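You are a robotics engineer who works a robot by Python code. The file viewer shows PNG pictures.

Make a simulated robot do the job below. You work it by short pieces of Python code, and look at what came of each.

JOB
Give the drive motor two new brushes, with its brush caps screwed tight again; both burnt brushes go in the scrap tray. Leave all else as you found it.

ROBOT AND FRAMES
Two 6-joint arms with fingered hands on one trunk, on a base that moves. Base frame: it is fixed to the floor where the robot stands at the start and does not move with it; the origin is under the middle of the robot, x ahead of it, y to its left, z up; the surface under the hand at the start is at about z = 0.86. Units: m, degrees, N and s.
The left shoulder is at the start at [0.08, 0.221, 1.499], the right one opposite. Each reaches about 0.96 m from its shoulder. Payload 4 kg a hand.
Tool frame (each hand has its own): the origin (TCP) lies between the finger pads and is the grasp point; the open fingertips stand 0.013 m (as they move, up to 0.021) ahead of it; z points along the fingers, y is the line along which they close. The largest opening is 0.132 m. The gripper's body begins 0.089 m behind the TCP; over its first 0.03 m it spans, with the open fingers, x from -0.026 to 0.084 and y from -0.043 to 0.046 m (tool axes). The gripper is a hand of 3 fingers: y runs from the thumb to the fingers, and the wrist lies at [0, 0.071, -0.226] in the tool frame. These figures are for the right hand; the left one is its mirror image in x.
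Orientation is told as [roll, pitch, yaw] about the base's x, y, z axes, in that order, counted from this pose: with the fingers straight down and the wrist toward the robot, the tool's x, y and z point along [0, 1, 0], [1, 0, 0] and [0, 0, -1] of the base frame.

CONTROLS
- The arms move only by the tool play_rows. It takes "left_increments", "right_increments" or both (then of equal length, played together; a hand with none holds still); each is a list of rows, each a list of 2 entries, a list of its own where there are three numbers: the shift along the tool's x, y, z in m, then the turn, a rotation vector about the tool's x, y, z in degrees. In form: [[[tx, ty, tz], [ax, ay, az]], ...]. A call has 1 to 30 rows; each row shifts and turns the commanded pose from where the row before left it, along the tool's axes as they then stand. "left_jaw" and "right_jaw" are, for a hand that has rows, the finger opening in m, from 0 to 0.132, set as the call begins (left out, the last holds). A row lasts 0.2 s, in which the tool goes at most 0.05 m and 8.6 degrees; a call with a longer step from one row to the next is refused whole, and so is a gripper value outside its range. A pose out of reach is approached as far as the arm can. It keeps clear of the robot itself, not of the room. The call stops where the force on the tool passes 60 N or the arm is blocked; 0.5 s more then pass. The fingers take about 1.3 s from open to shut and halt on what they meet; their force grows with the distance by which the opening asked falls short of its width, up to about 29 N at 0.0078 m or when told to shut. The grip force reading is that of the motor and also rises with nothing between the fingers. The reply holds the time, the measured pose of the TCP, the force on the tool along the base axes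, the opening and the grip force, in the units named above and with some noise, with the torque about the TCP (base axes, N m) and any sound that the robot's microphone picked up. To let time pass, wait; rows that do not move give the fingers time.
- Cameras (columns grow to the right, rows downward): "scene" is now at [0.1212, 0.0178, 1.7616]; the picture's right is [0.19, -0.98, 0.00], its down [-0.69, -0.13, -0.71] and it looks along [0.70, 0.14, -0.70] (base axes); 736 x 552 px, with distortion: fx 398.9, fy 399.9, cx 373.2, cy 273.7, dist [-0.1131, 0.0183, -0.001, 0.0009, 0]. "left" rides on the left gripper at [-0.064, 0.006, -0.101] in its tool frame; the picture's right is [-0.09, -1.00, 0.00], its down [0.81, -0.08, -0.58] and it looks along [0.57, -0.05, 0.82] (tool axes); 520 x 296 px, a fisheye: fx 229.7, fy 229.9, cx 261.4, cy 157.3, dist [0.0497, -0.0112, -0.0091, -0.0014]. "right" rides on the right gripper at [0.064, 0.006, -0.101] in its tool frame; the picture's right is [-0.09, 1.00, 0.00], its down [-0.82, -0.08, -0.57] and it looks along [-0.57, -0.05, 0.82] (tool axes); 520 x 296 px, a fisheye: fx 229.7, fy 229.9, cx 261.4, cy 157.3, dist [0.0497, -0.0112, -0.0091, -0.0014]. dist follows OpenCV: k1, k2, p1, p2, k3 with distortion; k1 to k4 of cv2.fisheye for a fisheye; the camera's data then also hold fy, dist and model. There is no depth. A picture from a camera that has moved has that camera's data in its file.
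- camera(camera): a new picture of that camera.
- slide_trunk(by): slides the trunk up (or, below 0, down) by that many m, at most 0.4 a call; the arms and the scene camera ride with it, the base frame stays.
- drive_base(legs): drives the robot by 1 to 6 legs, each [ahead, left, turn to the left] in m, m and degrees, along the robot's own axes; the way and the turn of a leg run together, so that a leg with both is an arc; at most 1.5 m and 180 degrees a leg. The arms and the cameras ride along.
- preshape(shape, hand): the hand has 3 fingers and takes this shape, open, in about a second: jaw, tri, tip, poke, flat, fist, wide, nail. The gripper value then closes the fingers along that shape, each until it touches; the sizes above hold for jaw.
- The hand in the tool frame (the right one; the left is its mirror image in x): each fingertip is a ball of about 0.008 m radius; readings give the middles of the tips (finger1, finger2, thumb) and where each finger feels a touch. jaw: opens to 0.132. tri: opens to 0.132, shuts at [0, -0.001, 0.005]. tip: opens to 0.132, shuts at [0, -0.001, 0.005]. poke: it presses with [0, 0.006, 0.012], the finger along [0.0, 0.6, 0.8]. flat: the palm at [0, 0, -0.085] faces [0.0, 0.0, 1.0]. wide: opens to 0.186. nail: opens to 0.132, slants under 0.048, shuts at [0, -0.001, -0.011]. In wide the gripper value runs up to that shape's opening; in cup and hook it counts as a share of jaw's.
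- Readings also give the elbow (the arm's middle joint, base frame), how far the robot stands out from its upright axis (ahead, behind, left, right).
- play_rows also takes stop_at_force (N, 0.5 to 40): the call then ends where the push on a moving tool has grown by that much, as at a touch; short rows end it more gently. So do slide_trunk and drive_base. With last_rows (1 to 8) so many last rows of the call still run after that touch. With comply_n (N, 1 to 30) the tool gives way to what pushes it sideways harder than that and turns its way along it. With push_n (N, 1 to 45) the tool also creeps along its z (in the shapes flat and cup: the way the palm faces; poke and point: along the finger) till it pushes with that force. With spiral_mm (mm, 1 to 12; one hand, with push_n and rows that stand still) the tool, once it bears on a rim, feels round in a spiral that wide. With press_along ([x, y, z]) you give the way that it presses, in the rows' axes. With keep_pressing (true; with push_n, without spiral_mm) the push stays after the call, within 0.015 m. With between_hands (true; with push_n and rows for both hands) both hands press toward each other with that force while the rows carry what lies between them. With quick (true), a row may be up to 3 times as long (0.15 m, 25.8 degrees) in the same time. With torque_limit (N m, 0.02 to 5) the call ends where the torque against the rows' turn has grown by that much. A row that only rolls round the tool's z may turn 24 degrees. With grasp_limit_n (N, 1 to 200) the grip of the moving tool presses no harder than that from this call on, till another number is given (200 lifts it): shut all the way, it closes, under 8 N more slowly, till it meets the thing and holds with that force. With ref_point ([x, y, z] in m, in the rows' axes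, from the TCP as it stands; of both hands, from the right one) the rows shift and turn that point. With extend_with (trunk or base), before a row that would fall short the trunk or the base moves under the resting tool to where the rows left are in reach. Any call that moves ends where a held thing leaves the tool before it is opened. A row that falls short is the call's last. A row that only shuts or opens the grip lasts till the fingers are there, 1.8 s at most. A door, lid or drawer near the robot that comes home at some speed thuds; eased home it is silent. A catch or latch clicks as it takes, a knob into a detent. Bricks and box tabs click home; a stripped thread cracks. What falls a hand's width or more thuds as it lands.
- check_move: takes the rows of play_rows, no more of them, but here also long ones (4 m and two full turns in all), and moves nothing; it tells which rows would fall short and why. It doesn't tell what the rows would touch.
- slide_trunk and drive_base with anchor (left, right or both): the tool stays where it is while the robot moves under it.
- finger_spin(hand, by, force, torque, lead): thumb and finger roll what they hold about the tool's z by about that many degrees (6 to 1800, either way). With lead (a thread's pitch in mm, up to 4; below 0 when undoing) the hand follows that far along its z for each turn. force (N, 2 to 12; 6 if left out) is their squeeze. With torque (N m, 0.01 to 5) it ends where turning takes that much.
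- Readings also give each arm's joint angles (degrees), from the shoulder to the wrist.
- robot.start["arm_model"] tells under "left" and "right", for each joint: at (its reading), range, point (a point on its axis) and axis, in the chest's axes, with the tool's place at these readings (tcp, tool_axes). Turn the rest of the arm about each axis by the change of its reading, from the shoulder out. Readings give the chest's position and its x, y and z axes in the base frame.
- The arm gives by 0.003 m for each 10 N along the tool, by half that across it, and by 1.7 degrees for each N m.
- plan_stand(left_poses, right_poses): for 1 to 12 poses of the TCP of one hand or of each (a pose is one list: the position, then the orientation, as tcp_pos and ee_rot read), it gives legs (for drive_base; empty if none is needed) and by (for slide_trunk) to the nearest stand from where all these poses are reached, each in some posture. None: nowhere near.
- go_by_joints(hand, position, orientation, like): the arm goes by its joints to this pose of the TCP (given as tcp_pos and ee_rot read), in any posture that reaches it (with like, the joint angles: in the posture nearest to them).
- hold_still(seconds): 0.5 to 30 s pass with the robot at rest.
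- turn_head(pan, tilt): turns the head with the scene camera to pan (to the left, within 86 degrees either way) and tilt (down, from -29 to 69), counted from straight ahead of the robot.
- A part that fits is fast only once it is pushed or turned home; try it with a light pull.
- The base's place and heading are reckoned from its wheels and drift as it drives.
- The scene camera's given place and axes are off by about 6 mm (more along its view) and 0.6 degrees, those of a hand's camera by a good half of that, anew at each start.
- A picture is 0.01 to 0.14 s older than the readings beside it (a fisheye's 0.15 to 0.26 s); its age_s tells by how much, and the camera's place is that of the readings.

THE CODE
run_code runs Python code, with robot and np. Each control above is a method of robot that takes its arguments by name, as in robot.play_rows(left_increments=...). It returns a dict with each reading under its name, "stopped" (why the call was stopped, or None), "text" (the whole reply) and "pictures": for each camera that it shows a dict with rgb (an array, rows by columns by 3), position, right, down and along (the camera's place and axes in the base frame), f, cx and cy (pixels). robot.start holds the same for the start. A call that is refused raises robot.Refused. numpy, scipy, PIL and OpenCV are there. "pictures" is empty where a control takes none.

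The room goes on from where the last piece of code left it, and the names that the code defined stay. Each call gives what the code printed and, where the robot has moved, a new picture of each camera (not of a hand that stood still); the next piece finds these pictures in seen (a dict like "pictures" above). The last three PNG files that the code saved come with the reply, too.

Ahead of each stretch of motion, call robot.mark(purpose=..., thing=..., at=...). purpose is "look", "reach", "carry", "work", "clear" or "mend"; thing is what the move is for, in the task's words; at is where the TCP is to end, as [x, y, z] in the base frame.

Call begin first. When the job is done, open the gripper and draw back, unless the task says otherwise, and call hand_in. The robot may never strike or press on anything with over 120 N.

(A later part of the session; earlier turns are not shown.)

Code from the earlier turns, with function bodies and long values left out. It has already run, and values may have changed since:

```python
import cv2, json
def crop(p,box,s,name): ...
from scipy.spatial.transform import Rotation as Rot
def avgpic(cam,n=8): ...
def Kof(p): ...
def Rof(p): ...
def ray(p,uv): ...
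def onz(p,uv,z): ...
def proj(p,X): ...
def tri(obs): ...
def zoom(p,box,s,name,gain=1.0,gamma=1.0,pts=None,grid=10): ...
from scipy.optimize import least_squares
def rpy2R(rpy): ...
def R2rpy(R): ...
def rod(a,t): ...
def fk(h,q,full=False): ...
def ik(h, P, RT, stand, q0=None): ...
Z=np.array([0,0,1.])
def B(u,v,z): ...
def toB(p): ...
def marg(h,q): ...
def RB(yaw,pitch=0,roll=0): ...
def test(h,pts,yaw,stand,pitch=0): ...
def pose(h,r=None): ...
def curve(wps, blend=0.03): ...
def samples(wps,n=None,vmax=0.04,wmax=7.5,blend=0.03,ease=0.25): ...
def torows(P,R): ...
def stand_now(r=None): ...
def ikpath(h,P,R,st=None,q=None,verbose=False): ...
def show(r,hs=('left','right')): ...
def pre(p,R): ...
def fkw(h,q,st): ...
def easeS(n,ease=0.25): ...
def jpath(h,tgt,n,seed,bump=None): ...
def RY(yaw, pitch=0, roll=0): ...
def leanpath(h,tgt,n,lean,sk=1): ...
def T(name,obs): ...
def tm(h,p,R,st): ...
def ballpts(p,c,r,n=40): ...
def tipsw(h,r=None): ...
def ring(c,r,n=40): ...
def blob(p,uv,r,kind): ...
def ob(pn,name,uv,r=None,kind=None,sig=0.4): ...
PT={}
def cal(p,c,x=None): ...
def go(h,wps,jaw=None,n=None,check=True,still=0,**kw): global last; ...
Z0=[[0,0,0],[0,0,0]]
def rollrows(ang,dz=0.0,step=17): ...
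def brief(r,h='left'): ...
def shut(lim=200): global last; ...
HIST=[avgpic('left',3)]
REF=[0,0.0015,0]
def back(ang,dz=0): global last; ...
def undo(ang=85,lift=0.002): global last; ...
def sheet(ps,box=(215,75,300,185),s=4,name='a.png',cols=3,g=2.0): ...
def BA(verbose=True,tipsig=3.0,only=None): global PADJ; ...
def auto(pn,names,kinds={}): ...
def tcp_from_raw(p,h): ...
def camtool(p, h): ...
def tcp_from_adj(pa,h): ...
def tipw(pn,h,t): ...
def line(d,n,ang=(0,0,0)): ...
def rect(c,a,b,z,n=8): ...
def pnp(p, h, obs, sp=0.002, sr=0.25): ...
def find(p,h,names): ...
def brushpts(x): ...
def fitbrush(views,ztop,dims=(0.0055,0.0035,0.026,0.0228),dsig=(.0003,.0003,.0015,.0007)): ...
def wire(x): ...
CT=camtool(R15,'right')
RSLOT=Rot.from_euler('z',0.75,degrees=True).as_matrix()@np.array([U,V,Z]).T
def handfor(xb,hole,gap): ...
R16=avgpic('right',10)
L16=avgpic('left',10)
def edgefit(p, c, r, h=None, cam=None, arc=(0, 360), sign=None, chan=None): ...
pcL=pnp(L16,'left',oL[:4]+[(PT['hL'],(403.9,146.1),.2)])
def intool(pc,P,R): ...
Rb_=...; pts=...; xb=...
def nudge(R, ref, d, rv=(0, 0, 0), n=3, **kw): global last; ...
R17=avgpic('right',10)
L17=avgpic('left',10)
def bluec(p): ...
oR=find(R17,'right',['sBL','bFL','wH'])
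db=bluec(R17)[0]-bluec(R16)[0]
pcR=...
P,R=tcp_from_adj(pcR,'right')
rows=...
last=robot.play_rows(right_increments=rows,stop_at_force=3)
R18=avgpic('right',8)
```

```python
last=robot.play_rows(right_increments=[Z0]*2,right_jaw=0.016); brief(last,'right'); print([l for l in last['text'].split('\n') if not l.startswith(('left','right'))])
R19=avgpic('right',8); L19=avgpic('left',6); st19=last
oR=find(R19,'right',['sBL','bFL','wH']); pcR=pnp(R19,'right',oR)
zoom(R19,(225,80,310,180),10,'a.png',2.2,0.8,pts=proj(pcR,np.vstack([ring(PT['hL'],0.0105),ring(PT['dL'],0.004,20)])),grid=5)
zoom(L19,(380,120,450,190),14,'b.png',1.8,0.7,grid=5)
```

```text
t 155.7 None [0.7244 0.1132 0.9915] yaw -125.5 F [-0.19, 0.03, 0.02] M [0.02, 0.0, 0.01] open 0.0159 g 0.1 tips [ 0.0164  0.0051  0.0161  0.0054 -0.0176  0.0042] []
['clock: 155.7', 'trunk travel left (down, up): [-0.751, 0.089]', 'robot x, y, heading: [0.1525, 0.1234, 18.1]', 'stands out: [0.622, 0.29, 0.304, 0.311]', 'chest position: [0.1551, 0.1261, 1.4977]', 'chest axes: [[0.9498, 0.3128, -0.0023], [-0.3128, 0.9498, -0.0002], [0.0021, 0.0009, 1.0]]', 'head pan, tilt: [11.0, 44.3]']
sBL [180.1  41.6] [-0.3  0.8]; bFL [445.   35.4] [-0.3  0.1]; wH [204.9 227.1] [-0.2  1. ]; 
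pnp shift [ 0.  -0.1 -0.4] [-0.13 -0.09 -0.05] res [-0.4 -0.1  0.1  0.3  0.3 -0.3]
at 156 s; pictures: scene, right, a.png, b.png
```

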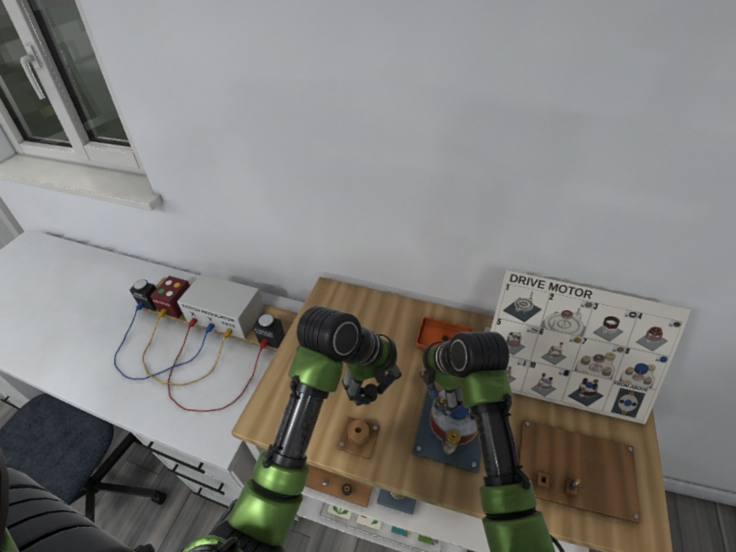

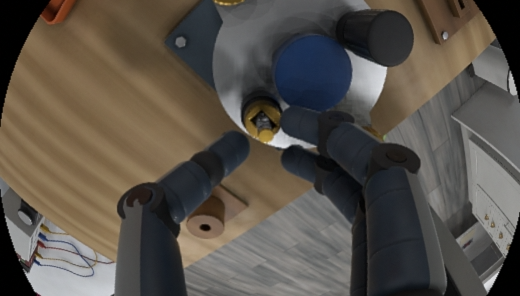

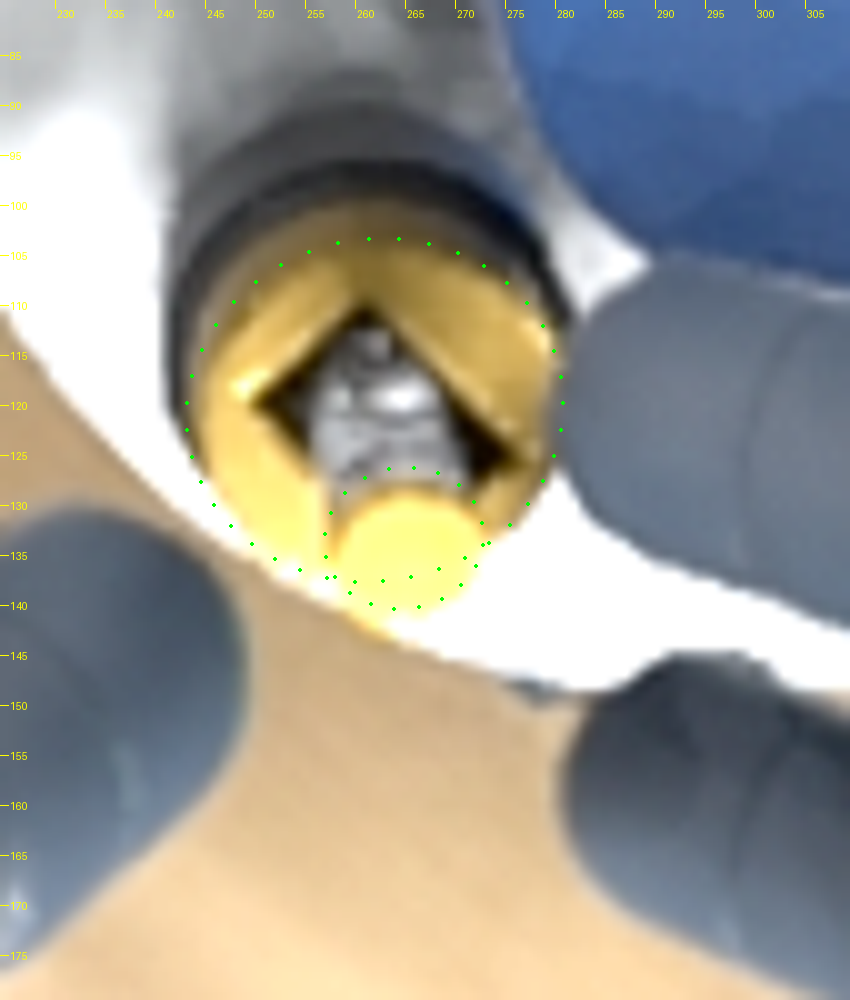

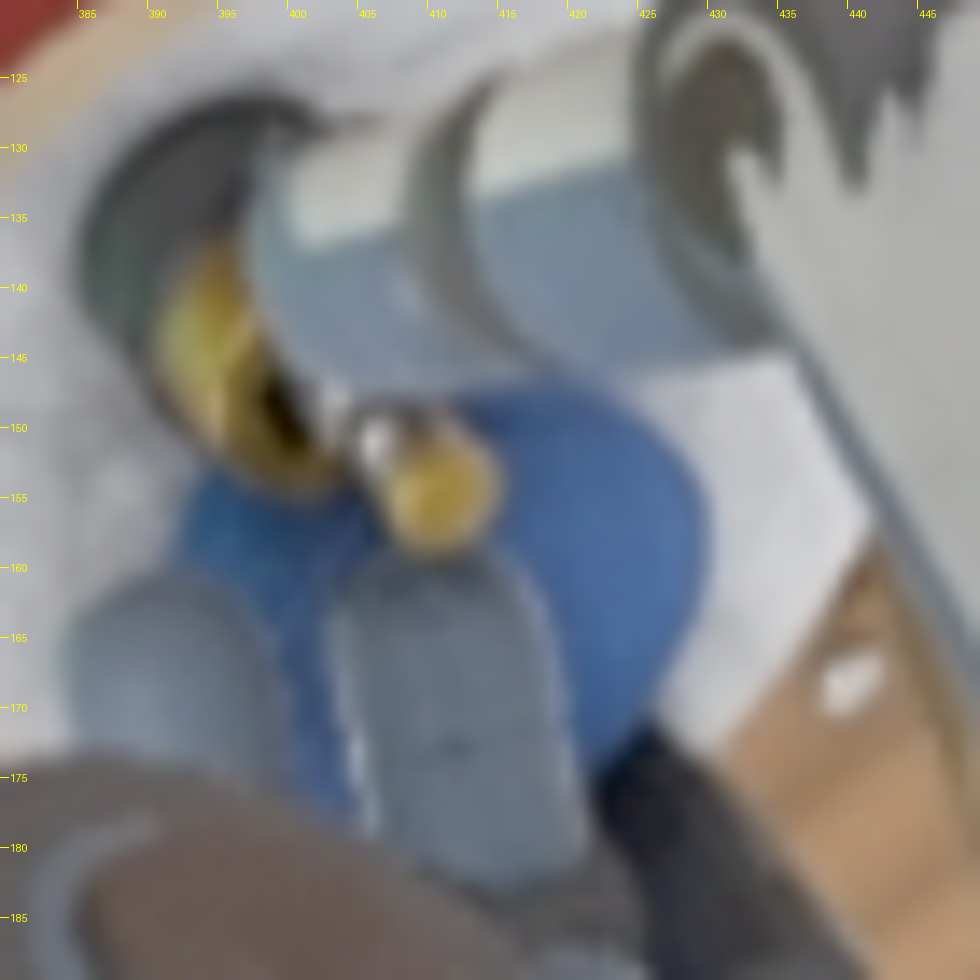

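```python
CTL=camtool(L19,'left')
def capwire(x,H=0.031,r=0.013,n=48):
    # x: top centre(3), tilt about tool x, y
    R=Rot.from_rotvec([x[3],x[4],0]).as_matrix(); t=np.linspace(0,2*np.pi,n,endpoint=False); c=np.outer(np.cos(t),R[:,0])+np.outer(np.sin(t),R[:,1])
    return x[:3]+r*c, x[:3]+H*R[:,2]+r*c, x[:3]+H*R[:,2], R
def capfit(top,apex,ztop):
    def f(x):
        a,b,c,R=capwire(x,n=360); A=proj(CTL,a);Bq=proj(CTL,b); k=np.argmin(Bq[:,1])
        cen=(A.max(0)+A.min(0))/2; bu=(Bq[:,0].max()+Bq[:,0].min())/2
        return np.r_[(cen-top[:2])/.4,(np.ptp(A[:,0])-top[2])/1.0,(bu-apex[0])/.6,(Bq[:,1].min()-apex[1])/.5,(x[2]-ztop)/.001,x[3:]/0.05]
    s=least_squares(f,np.r_[0,0.0015,ztop,0,0],x_scale=.001,diff_step=None); print(s.x[:3]*1000,np.degrees(s.x[3:]),s.fun.round(1)); return s.x
sheet([HIST[-3],L19],(215,80,300,180),9,g=2.2)
```

```text
at 156 s; pictures: a.png
```

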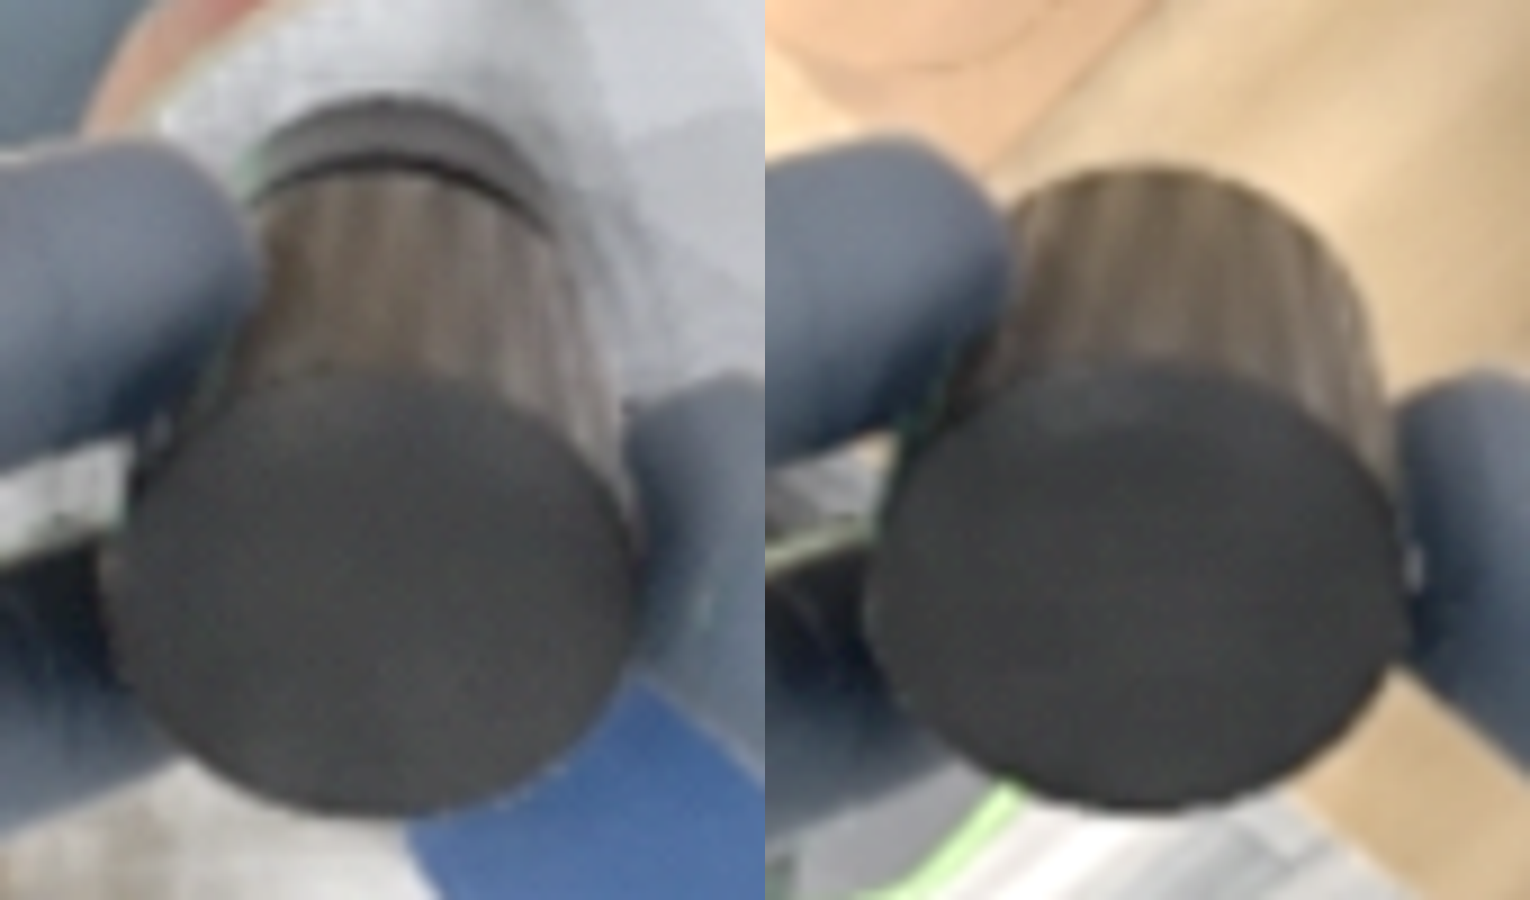

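```python
def go2(lw,rw,ldelay=0,rdelay=0,ljaw=None,rjaw=None,lk={},rk={},lstart=None,rstart=None):
    global last
    PL,RL=samples([lstart or pose('left')]+lw,**lk); PR,RR=samples([rstart or pose('right')]+rw,**rk)
    rl=[Z0]*ldelay+torows(PL,RL); rr=[Z0]*rdelay+torows(PR,RR); n=max(len(rl),len(rr)); rl+=[Z0]*(n-len(rl)); rr+=[Z0]*(n-len(rr))
    d=[np.linalg.norm(PL[np.clip(i-ldelay,0,len(PL)-1)]-PR[np.clip(i-rdelay,0,len(PR)-1)]) for i in range(n+1)]; print('rows',n,'min gap',round(min(d),3),np.round(d,2).tolist())
    t=robot.check_move(left_increments=rl,right_increments=rr)['text']
    if 'every row is in reach' not in t: print(t); return
    a={}
    if ljaw is not None: a['left_jaw']=ljaw
    if rjaw is not None: a['right_jaw']=rjaw
    last=robot.play_rows(left_increments=rl,right_increments=rr,**a); show(last)
xc=capfit(np.array([255.9,144.8,60.3]),(257.3,97.5),-0.004)
Lref=HIST[-3]
pref=pnp(Lref,'left',find(Lref,'left',['sBL','wBR','wH','nR','nF'])); Pr,Rr_=tcp_from_adj(pref,'left'); print('ref tcp',toB(Pr),R2rpy(Rr_),'holder in tool',Rr_.T@(PT['hL']-Pr))
RC=RY(140); CAPOFF=np.array([xc[0],xc[1],0]); print(CAPOFF)
tl=PT['hL']-RC@CAPOFF; tl[2]=1.001; print(toB(tl))
```

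```text
[ 1.1424  0.7686 -6.0984] [0.675  1.9048] [ 0.1 -0.1 -3.5 -0.1 -0.2 -2.1  0.2  0.7]
sBL [309.8   8. ] [-0.6 -0.8]; wBR [127.    8.8] [-0.5  1.3]; wH [71.8 14.5] [-0.6  0.6]; nR [387.8 110.2] [0.4 0.4]; nF [215.2 206.9] [1.7 1.4]; 
pnp shift [-0.   0.3 -0.4] [-0.09 -0.07 -0.28] res [ 1.   1.6 -0.3 -1.3 -0.1  1.2  0.2 -0.7 -1.4 -1. ]
ref tcp [0.7296 0.1076 0.9893] [ -0.2568  -0.3672 151.1056] holder in tool [0.     0.0009 0.0151]
[0.0011 0.0008 0.    ]
[0.7302 0.1086 1.001 ]
at 156 s; pictures: none, as the robot has not moved
```

```python
CAPOFF=np.array([0.0001,0.001,0]); tl=PT['hL']-RC@CAPOFF; tl[2]=1.001
pr,Rq=pose('right'); WAIT=(B(0.70,-0.13,1.05),RY(-112))
robot.mark(purpose='carry',thing='brush cap',at=tl.tolist())
go2([(np.r_[tl[:2],1.045],RC,0.02),(tl,RC)],[(np.r_[pr[:2],1.05],Rq,0.03),WAIT],ldelay=6,lk=dict(vmax=0.022,ease=0.3),rk=dict(vmax=0.04,ease=0.25))
L20=avgpic('left',6); R20=avgpic('right',8); st20=last
pcl=pnp(L20,'left',find(L20,'left',['sBL','wBR','wH','nR','nF'])); P,R=tcp_from_adj(pcl,'left'); print('tcp',toB(P),R2rpy(R),'holder in tool',R.T@(PT['hL']-P))
sheet([Lref,L20],(215,70,300,180),8,g=2.2)
zoom(R20,(50,130,170,230),9,'b.png',1.8,0.7)
```

```text
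rows 19 min gap 0.148 [0.16, 0.15, 0.15, 0.16, 0.2, 0.24, 0.27, 0.31, 0.34, 0.35, 0.34, 0.32, 0.3, 0.28, 0.26, 0.25, 0.24, 0.24, 0.24, 0.24]
t 160.5 stopped None
left B [0.7298 0.1056 1.0018] rpyB [  0.3  -0.1 139.8] F [0.3, 0.3, -0.3] M [0.0, -0.03, 0.01] open 0.0189 grip 19.9 q [-27.3, 16.4, 0.0, 93.3, 13.3, -71.8, 160.6]
right B [ 0.6992 -0.1312  1.048 ] rpyB [   0.     0.3 -112. ] F [0.4, 0.0, -1.1] M [-0.01, 0.02, -0.01] open 0.0168 grip 0.0 q [18.3, 7.2, 0.0, 113.7, 41.7, -106.8, 118.1]
sBL [307.2   7.1] [ 0.6 -1.1]; wBR [132.2   6.4] [ 1.2 -1.3]; wH [78.5 13.3] [ 0.8 -0.4]; nR [378.8 101.5] [ 0.3 -1. ]; nF [216.5 194. ] [ 0.9 -1.4]; 
pnp shift [-0.3 -0.   0.7] [-0.12  0.17 -0.06] res [ 0.1  0.4 -0.9  1.1  0.3 -1.   0.3 -0.4 -0.  -0.1]
tcp [0.7296 0.1076 1.0015] [  0.3766  -0.1181 151.0749] holder in tool [-0.0002  0.0009  0.0273]
at 160 s; pictures: scene, right, left, a.png, b.png
```

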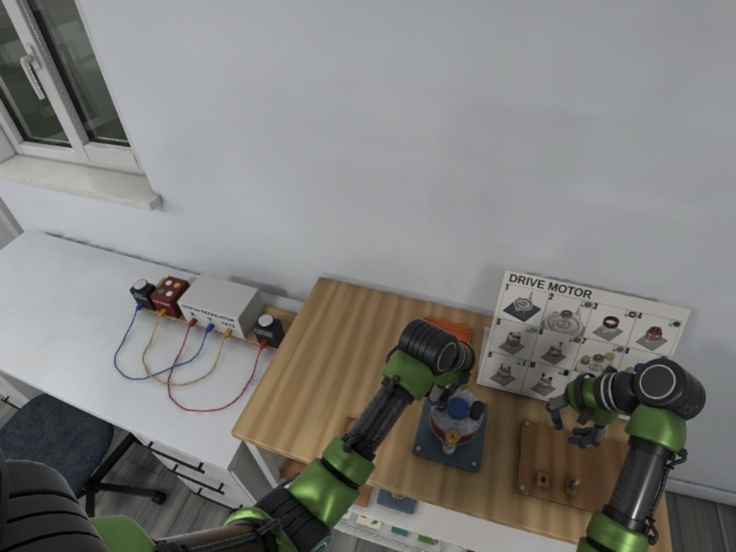

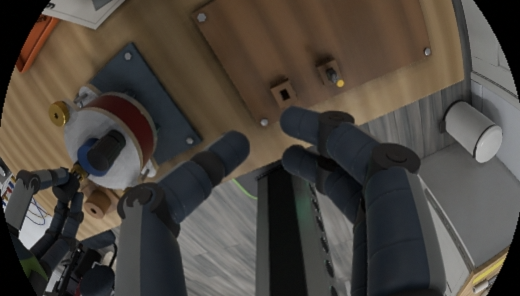

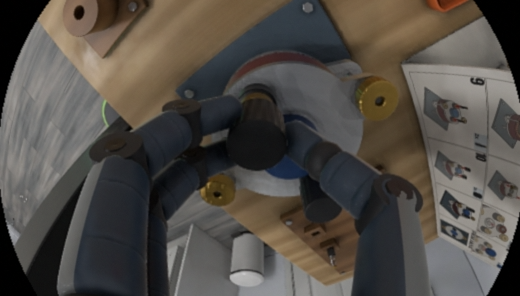

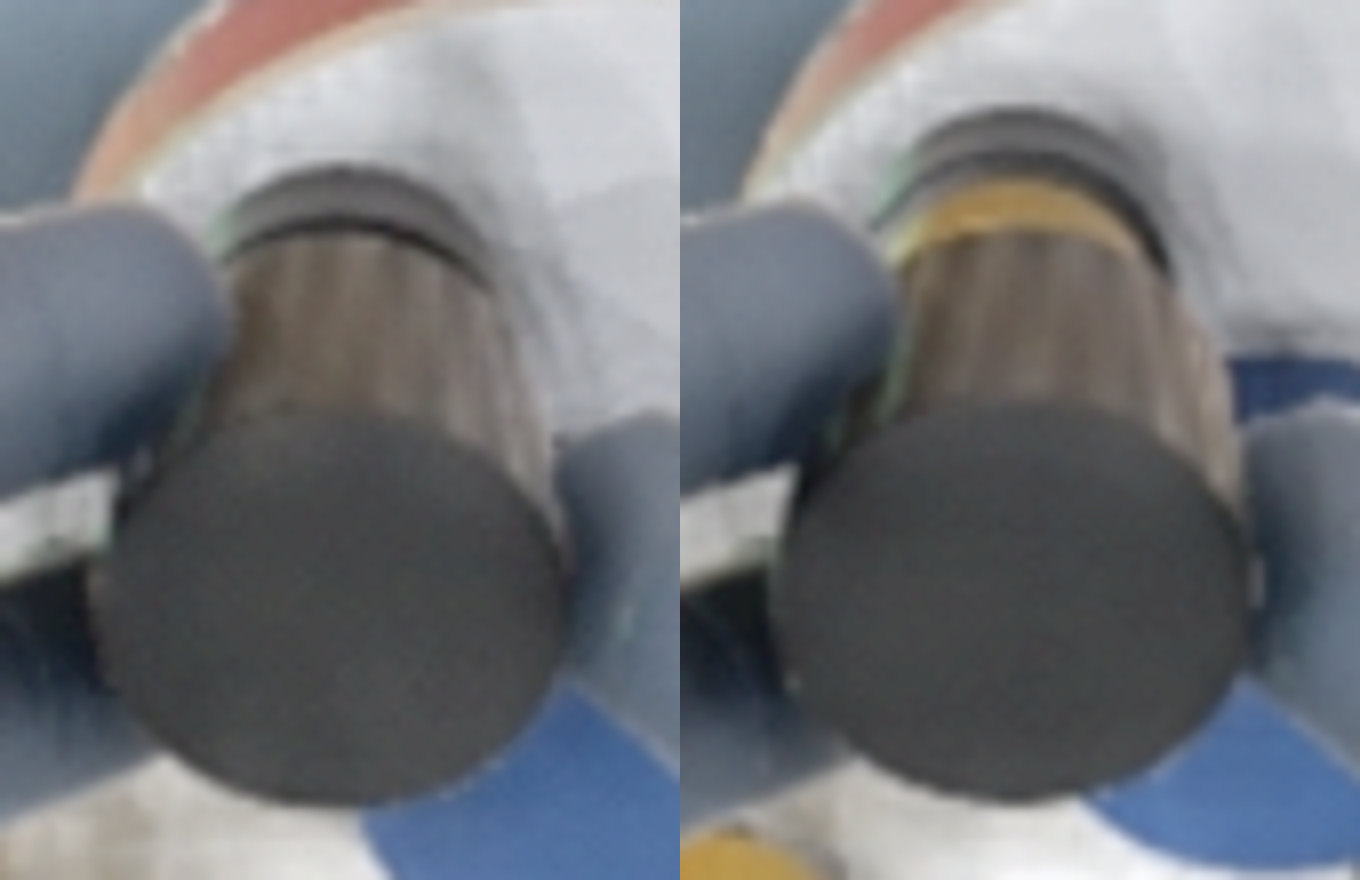

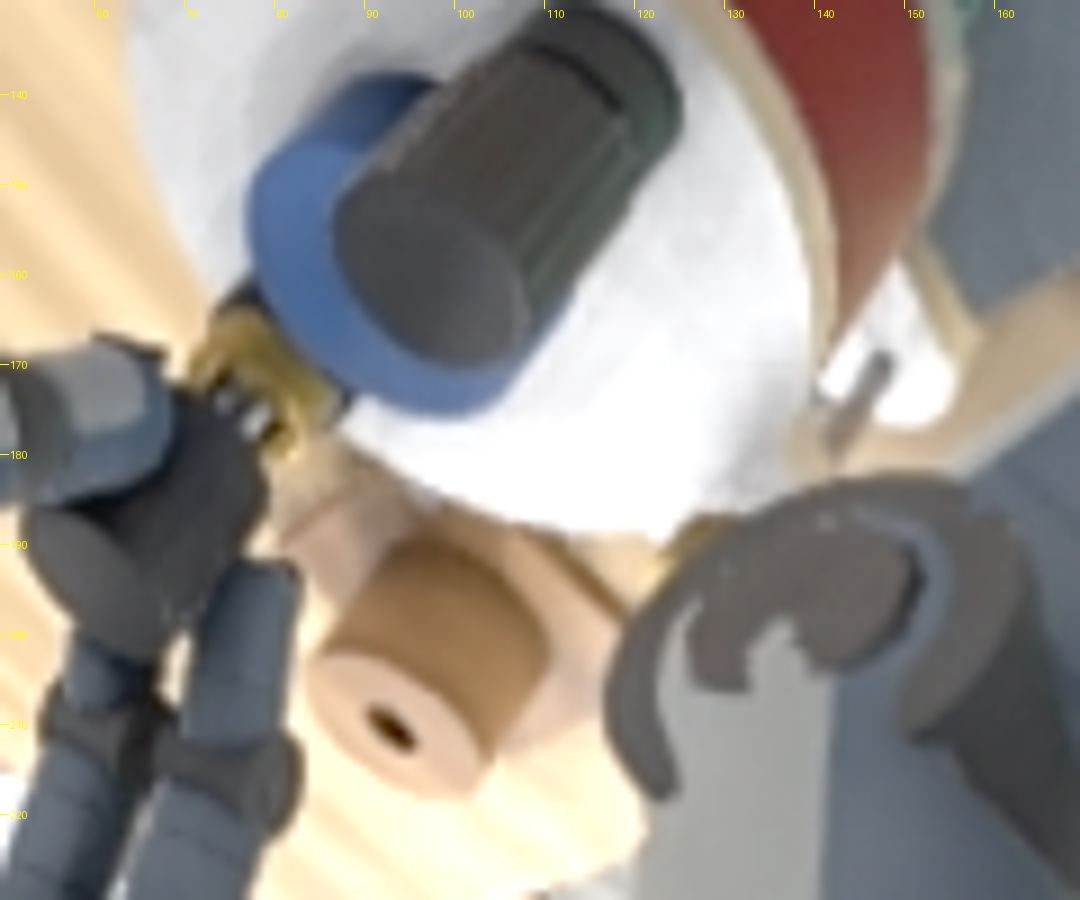

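```python
robot.mark(purpose='carry',thing='brush cap',at=(tl-Z*0.012).tolist())
last=robot.play_rows(left_increments=[[[0,0,0.002],[0,0,0]]]*4+[[[0,0,0.0012],[0,0,0]]]*7,stop_at_force=3); brief(last)
L21=avgpic('left',6); R21=avgpic('right',8); st21=last
pcl=pnp(L21,'left',find(L21,'left',['sBL','wBR','wH','nR','nF'])); P,R=tcp_from_adj(pcl,'left'); print('tcp',toB(P),R2rpy(R),'holder in tool',R.T@(PT['hL']-P))
sheet([Lref,L21],(215,70,300,180),8,g=2.2)
zoom(R21,(50,130,170,230),9,'b.png',1.8,0.7)
```

```text
t 162.8 stopped in row 9 (left hand): the force on the tool changed by as much as was asked; the commanded pose now lies on the row's line, as far along as the tool got [0.7298 0.1062 0.9904] yaw 139.8 F [-0.7, -0.3, 0.5] M [-0.02, -0.01, 0.0] open 0.0188 g 19.9 tips [ 0.0163  0.0049  0.0153  0.0042 -0.0177  0.0037] []
sBL [310.6   6.2] [0.4 0.3]; wBR [126.3   5.7] [-0.5  0.6]; wH [71.  12.1] [-0.7  0.3]; nR [389.8 108.4] [2.1 2.3]; nF [215.1 205.4] [0.6 3. ]; 
pnp shift [-0.3  0.4 -1.8] [ 0.06 -0.03 -0.01] res [ 1.1  0.6 -0.  -0.4 -0.4  0.7 -0.3 -0.5 -0.4 -1. ]
tcp [0.728  0.1072 0.9891] [  0.1754   0.0106 151.3286] holder in tool [-0.0014  0.      0.0149]
at 163 s; pictures: scene, left, a.png, b.png
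```

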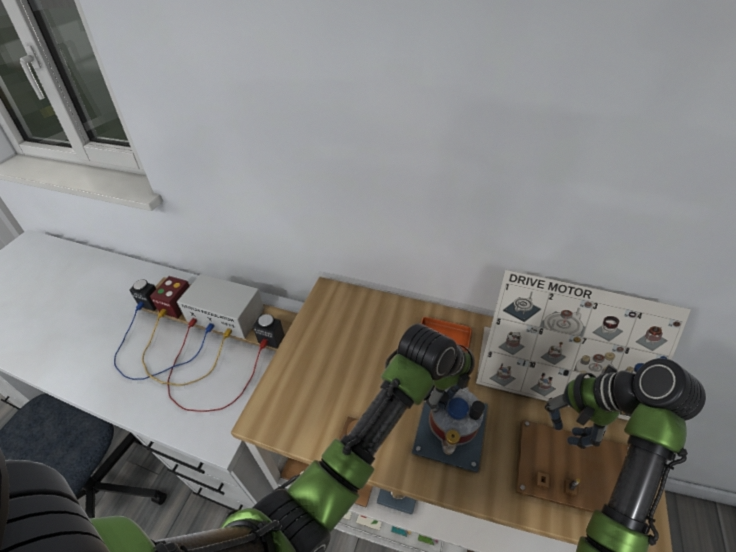

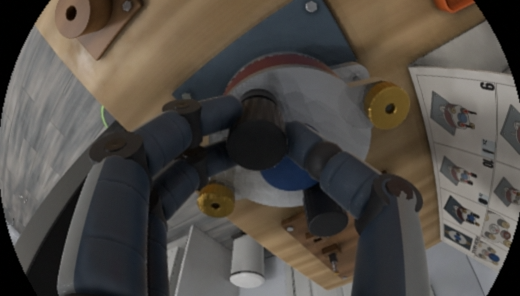

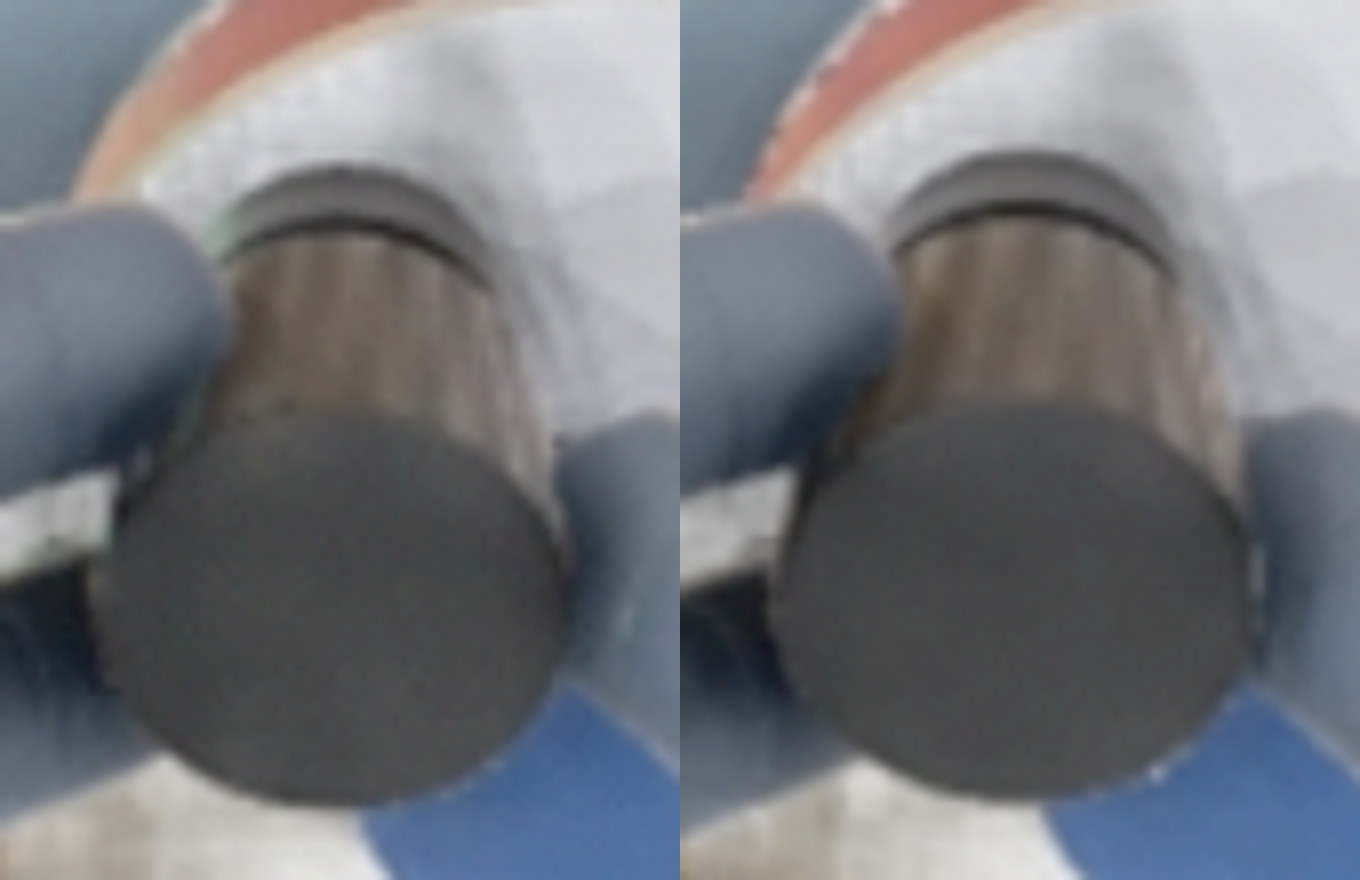

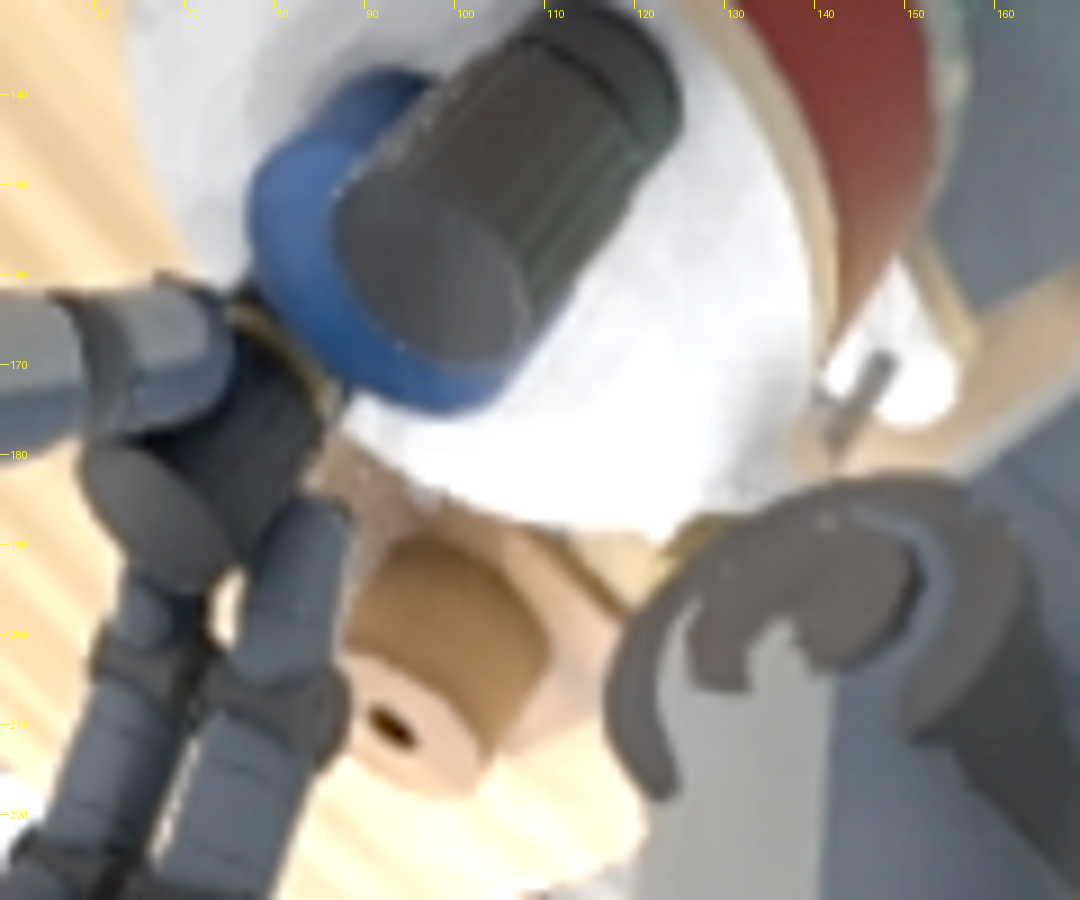

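```python
robot.mark(purpose='work',thing='brush cap',at=(pose('left')[0]-Z*0.002).tolist())
def doup(ang=85,push=0.0015,tl=0.18,step=17,dx=0):
    global last
    rows=rollrows(ang,push,step)
    rows[0][0][0]+=dx
    last=robot.play_rows(left_increments=rows+[Z0]*2,ref_point=REF,torque_limit=tl); brief(last)
def gap(p):
    a=p['rgb'].astype(float).mean(2)[84:112,254:261].mean(1); return a.round(0).astype(int).tolist()
H2=[]
doup(dx=-0.0007); H2.append(avgpic('left',3))
for i in range(2):
    if last['stopped']: break
    back(-85,-0.0013); shut(20); doup(); H2.append(avgpic('left',3))
for p in H2: print(gap(p))
sheet(H2,(215,70,300,180),5)
```

```text
t 164.5 None [0.7275 0.1086 0.9887] yaw 55.0 F [-5.31, 0.63, -0.58] M [-0.01, 0.01, 0.01] open 0.0184 g 20.1 tips [ 0.0163  0.0049  0.0141  0.0039 -0.0177  0.0037] []
t 168.2 None [0.7314 0.1069 0.9907] yaw 140.1 F [0.3, -0.4, 0.0] M [-0.01, 0.03, -0.02] open 0.0318 g 0.0 tips [ 0.0229  0.0049  0.0239  0.0052 -0.025   0.0032] []
t 169.6 None [0.7315 0.1069 0.9903] yaw 140.0 F [0.21, 0.07, 0.13] M [0.03, 0.04, 0.05] open 0.0212 g 14.1 tips [ 0.0167  0.0052  0.0181  0.005  -0.0164  0.0031] []
t 171.3 None [0.7281 0.1061 0.9896] yaw 55.0 F [-0.41, -2.64, 2.0] M [0.02, 0.0, 0.05] open 0.0205 g 19.6 tips [ 0.0153  0.004   0.0181  0.0039 -0.0164  0.0031] []
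t 174.1 None [0.7309 0.1081 0.9904] yaw 140.0 F [-0.5, 0.3, 0.6] M [0.0, 0.01, -0.02] open 0.0318 g 0.1 tips [ 0.0231  0.0055  0.0228  0.0051 -0.0238  0.0037] []
t 175.3 None [0.7309 0.1071 0.9891] yaw 140.0 F [0.25, -0.26, 0.32] M [-0.01, 0.01, -0.03] open 0.0207 g 14.2 tips [ 0.0166  0.005   0.0178  0.0054 -0.0171  0.0031] []
t 177.1 None [0.7283 0.106  0.9887] yaw 54.8 F [-1.11, -1.89, 1.91] M [0.04, 0.04, 0.02] open 0.0204 g 19.5 tips [ 0.0163  0.0038  0.0166  0.0039 -0.0171  0.0031] []
[49, 43, 37, 33, 30, 23, 19, 19, 20, 21, 21, 17, 9, 11, 22, 30, 31, 31, 30, 30, 30, 29, 29, 29, 28, 28, 28, 27]
[57, 56, 54, 50, 45, 39, 34, 31, 27, 19, 17, 17, 18, 19, 18, 13, 5, 10, 20, 24, 24, 24, 24, 25, 25, 26, 26, 26]
[54, 52, 49, 46, 40, 33, 30, 28, 22, 16, 16, 16, 17, 17, 14, 8, 7, 15, 18, 18, 19, 19, 20, 21, 21, 22, 23, 23]
at 177 s; pictures: scene, left, a.png
```

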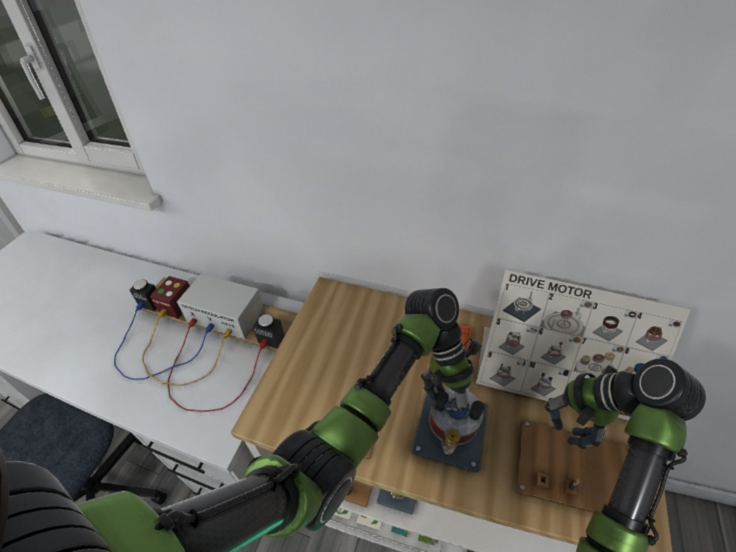

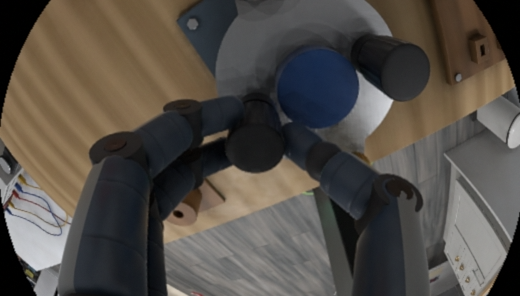

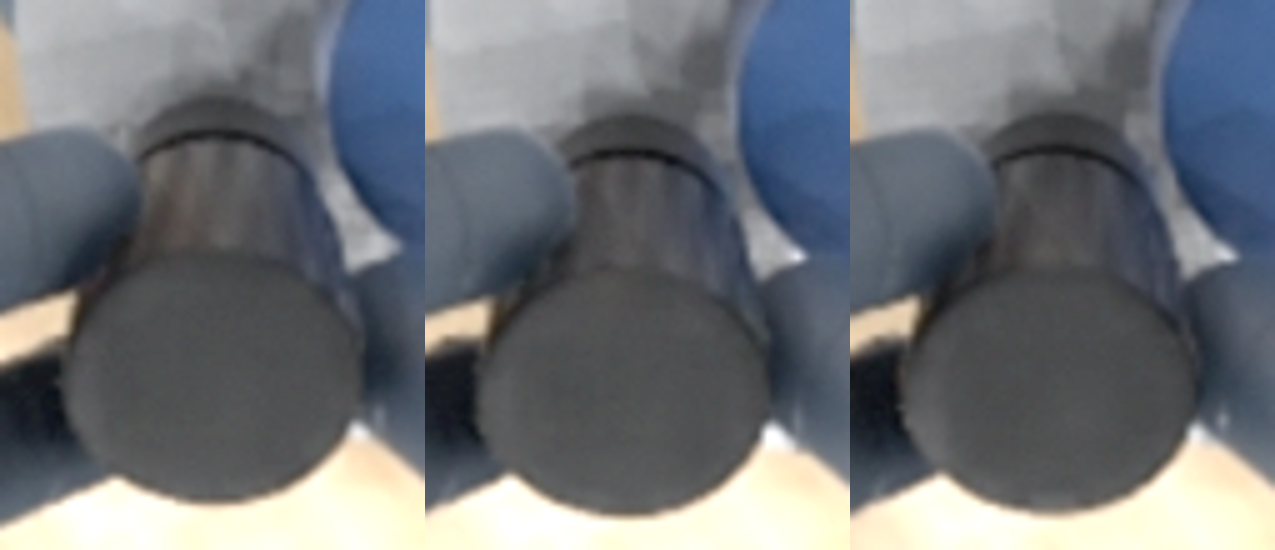

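```python
ns=3
for i in range(7):
    back(-85,-0.0012); shut(14); doup(step=17 if ns<7 else 11); H2.append(avgpic('left',3)); ns+=1
    if last['stopped'] or abs(last['left_moment'][2])>0.12: break
print(ns)
for p in H2[2:]: print(gap(p))
sheet(H2[2:],(225,80,290,130),6,cols=3)
```

```text
t 179.9 None [0.7313 0.1072 0.9892] yaw 139.9 F [0.6, -0.6, 0.8] M [0.01, 0.01, 0.0] open 0.0314 g 0.1 tips [ 0.0228  0.0046  0.0224  0.0046 -0.0232  0.004 ] []
t 181.1 None [0.7316 0.106  0.9898] yaw 139.9 F [-0.01, -0.09, 0.02] M [0.06, 0.05, -0.01] open 0.0215 g 14.2 tips [ 0.0166  0.0047  0.018   0.0056 -0.0171  0.0028] []
t 183.1 None [0.7285 0.1056 0.9889] yaw 54.6 F [-1.44, -1.92, 1.69] M [0.02, 0.03, 0.06] open 0.0205 g 14.0 tips [ 0.0166  0.0047  0.0178  0.0034 -0.0171  0.0028] []
t 185.9 None [0.7316 0.1081 0.9894] yaw 139.9 F [0.8, 0.0, -0.2] M [-0.04, 0.01, -0.02] open 0.0313 g 0.1 tips [ 0.0236  0.0047  0.0245  0.0049 -0.0244  0.0039] []
t 187.1 None [0.7312 0.1077 0.9876] yaw 139.9 F [0.11, -0.21, 0.11] M [0.04, 0.02, 0.0] open 0.0207 g 14.5 tips [ 0.0164  0.005   0.0178  0.005  -0.0174  0.0029] []
t 188.9 None [0.7285 0.1063 0.988 ] yaw 55.2 F [-2.73, -3.48, 1.88] M [-0.01, -0.05, 0.02] open 0.0207 g 14.4 tips [ 0.0164  0.005   0.0171  0.0048 -0.0174  0.0029] []
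t 192.3 None [0.7301 0.1063 0.9885] yaw 139.9 F [-0.5, 0.3, -0.4] M [0.04, 0.01, 0.01] open 0.0317 g 0.0 tips [ 0.0237  0.0047  0.0236  0.0056 -0.0238  0.0037] []
t 193.5 None [0.7302 0.1065 0.988 ] yaw 139.8 F [0.01, -0.13, 0.45] M [0.0, -0.01, -0.03] open 0.0205 g 9.9 tips [ 0.0177  0.0047  0.0172  0.005  -0.0181  0.0029] []
t 195.2 None [0.727  0.1078 0.9878] yaw 54.7 F [-2.34, -1.24, 0.29] M [0.04, 0.02, 0.03] open 0.0208 g 13.5 tips [ 0.0161  0.0054  0.0161  0.0048 -0.0181  0.0029] []
t 197.8 None [0.7301 0.1077 0.9874] yaw 139.8 F [0.4, 0.4, -0.1] M [-0.01, 0.01, -0.02] open 0.0317 g 0.1 tips [ 0.0222  0.0051  0.0234  0.0048 -0.0239  0.0045] []
t 199.0 None [0.7303 0.1078 0.9871] yaw 139.7 F [-0.07, -0.01, -0.01] M [0.02, 0.01, -0.01] open 0.0213 g 10.0 tips [ 0.0161  0.0043  0.018   0.0048 -0.0182  0.0032] []
t 200.8 None [0.7285 0.1069 0.9864] yaw 54.8 F [0.35, -1.89, 2.09] M [0.01, 0.0, 0.01] open 0.0204 g 14.0 tips [ 0.0155  0.0051  0.0186  0.0042 -0.0182  0.0032] []
t 203.4 None [0.7305 0.1074 0.987 ] yaw 139.9 F [0.0, 0.4, -0.1] M [-0.01, 0.0, 0.01] open 0.0328 g 0.0 tips [ 0.0235  0.0049  0.0228  0.0048 -0.0255  0.0046] []
t 204.8 None [0.7304 0.1062 0.9871] yaw 139.8 F [-0.84, -0.15, 0.11] M [0.02, -0.01, 0.01] open 0.0216 g 14.0 tips [ 0.0172  0.005   0.0175  0.0038 -0.017   0.0029] []
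t 207.1 None [0.7279 0.1078 0.9858] yaw 54.7 F [-3.63, -0.48, 1.77] M [-0.03, 0.02, 0.0] open 0.0207 g 13.7 tips [ 0.0172  0.005   0.0175  0.0038 -0.0179  0.0037] []
t 209.7 None [0.731  0.1067 0.9863] yaw 139.9 F [0.3, 0.2, -0.1] M [-0.01, -0.01, 0.01] open 0.0322 g 0.1 tips [ 0.0228  0.0046  0.0234  0.0045 -0.0253  0.0034] []
t 210.9 None [0.731  0.1067 0.986 ] yaw 139.9 F [-0.25, 0.11, 0.35] M [0.02, 0.07, 0.01] open 0.0218 g 14.0 tips [ 0.0163  0.0045  0.0176  0.0054 -0.0181  0.0031] []
t 213.3 None [0.7282 0.1076 0.9856] yaw 54.9 F [0.17, -2.26, 1.98] M [-0.01, -0.05, 0.02] open 0.0213 g 14.2 tips [ 0.0163  0.0045  0.0175  0.0041 -0.0181  0.0031] []
t 215.9 None [0.7306 0.1081 0.9864] yaw 140.2 F [0.1, -0.3, 0.1] M [0.0, 0.03, -0.04] open 0.0319 g 0.0 tips [ 0.023   0.0044  0.0233  0.0048 -0.0255  0.0039] []
t 217.1 None [0.7308 0.1082 0.9859] yaw 140.0 F [0.02, 0.04, 0.12] M [-0.02, 0.01, 0.04] open 0.0214 g 10.1 tips [ 0.0169  0.0049  0.018   0.0059 -0.0182  0.0033] []
t 219.5 None [0.7298 0.1068 0.986 ] yaw 54.7 F [0.19, -2.29, 2.1] M [-0.01, 0.03, -0.01] open 0.0214 g 13.4 tips [ 0.0156  0.0051  0.0176  0.0041 -0.0182  0.0033] []
10
[54, 52, 49, 46, 40, 33, 30, 28, 22, 16, 16, 16, 17, 17, 14, 8, 7, 15, 18, 18, 19, 19, 20, 21, 21, 22, 23, 23]
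[51, 50, 47, 44, 39, 34, 32, 31, 26, 17, 16, 17, 18, 18, 15, 8, 10, 22, 23, 23, 23, 23, 23, 23, 23, 23, 23, 22]
[55, 52, 49, 43, 36, 32, 30, 24, 18, 18, 18, 18, 19, 17, 12, 12, 23, 25, 25, 25, 25, 25, 25, 25, 25, 26, 26, 26]
[56, 54, 51, 48, 43, 36, 31, 29, 24, 17, 16, 17, 17, 17, 16, 12, 10, 22, 24, 24, 24, 24, 25, 25, 25, 26, 26, 27]
[56, 55, 54, 51, 47, 41, 34, 31, 29, 24, 17, 16, 17, 18, 19, 15, 10, 16, 23, 25, 25, 25, 25, 25, 25, 25, 25, 25]
[55, 53, 51, 47, 41, 34, 31, 29, 24, 18, 18, 18, 19, 20, 15, 14, 21, 23, 24, 24, 24, 24, 24, 25, 26, 26, 27, 27]
[57, 57, 55, 53, 49, 45, 38, 33, 32, 27, 17, 16, 17, 18, 18, 18, 16, 16, 21, 24, 24, 24, 24, 25, 25, 25, 26, 26]
[54, 55, 55, 54, 50, 47, 42, 36, 31, 29, 26, 17, 16, 17, 18, 18, 17, 16, 21, 25, 25, 25, 26, 26, 26, 26, 26, 27]
at 220 s; pictures: scene, left, a.png
```

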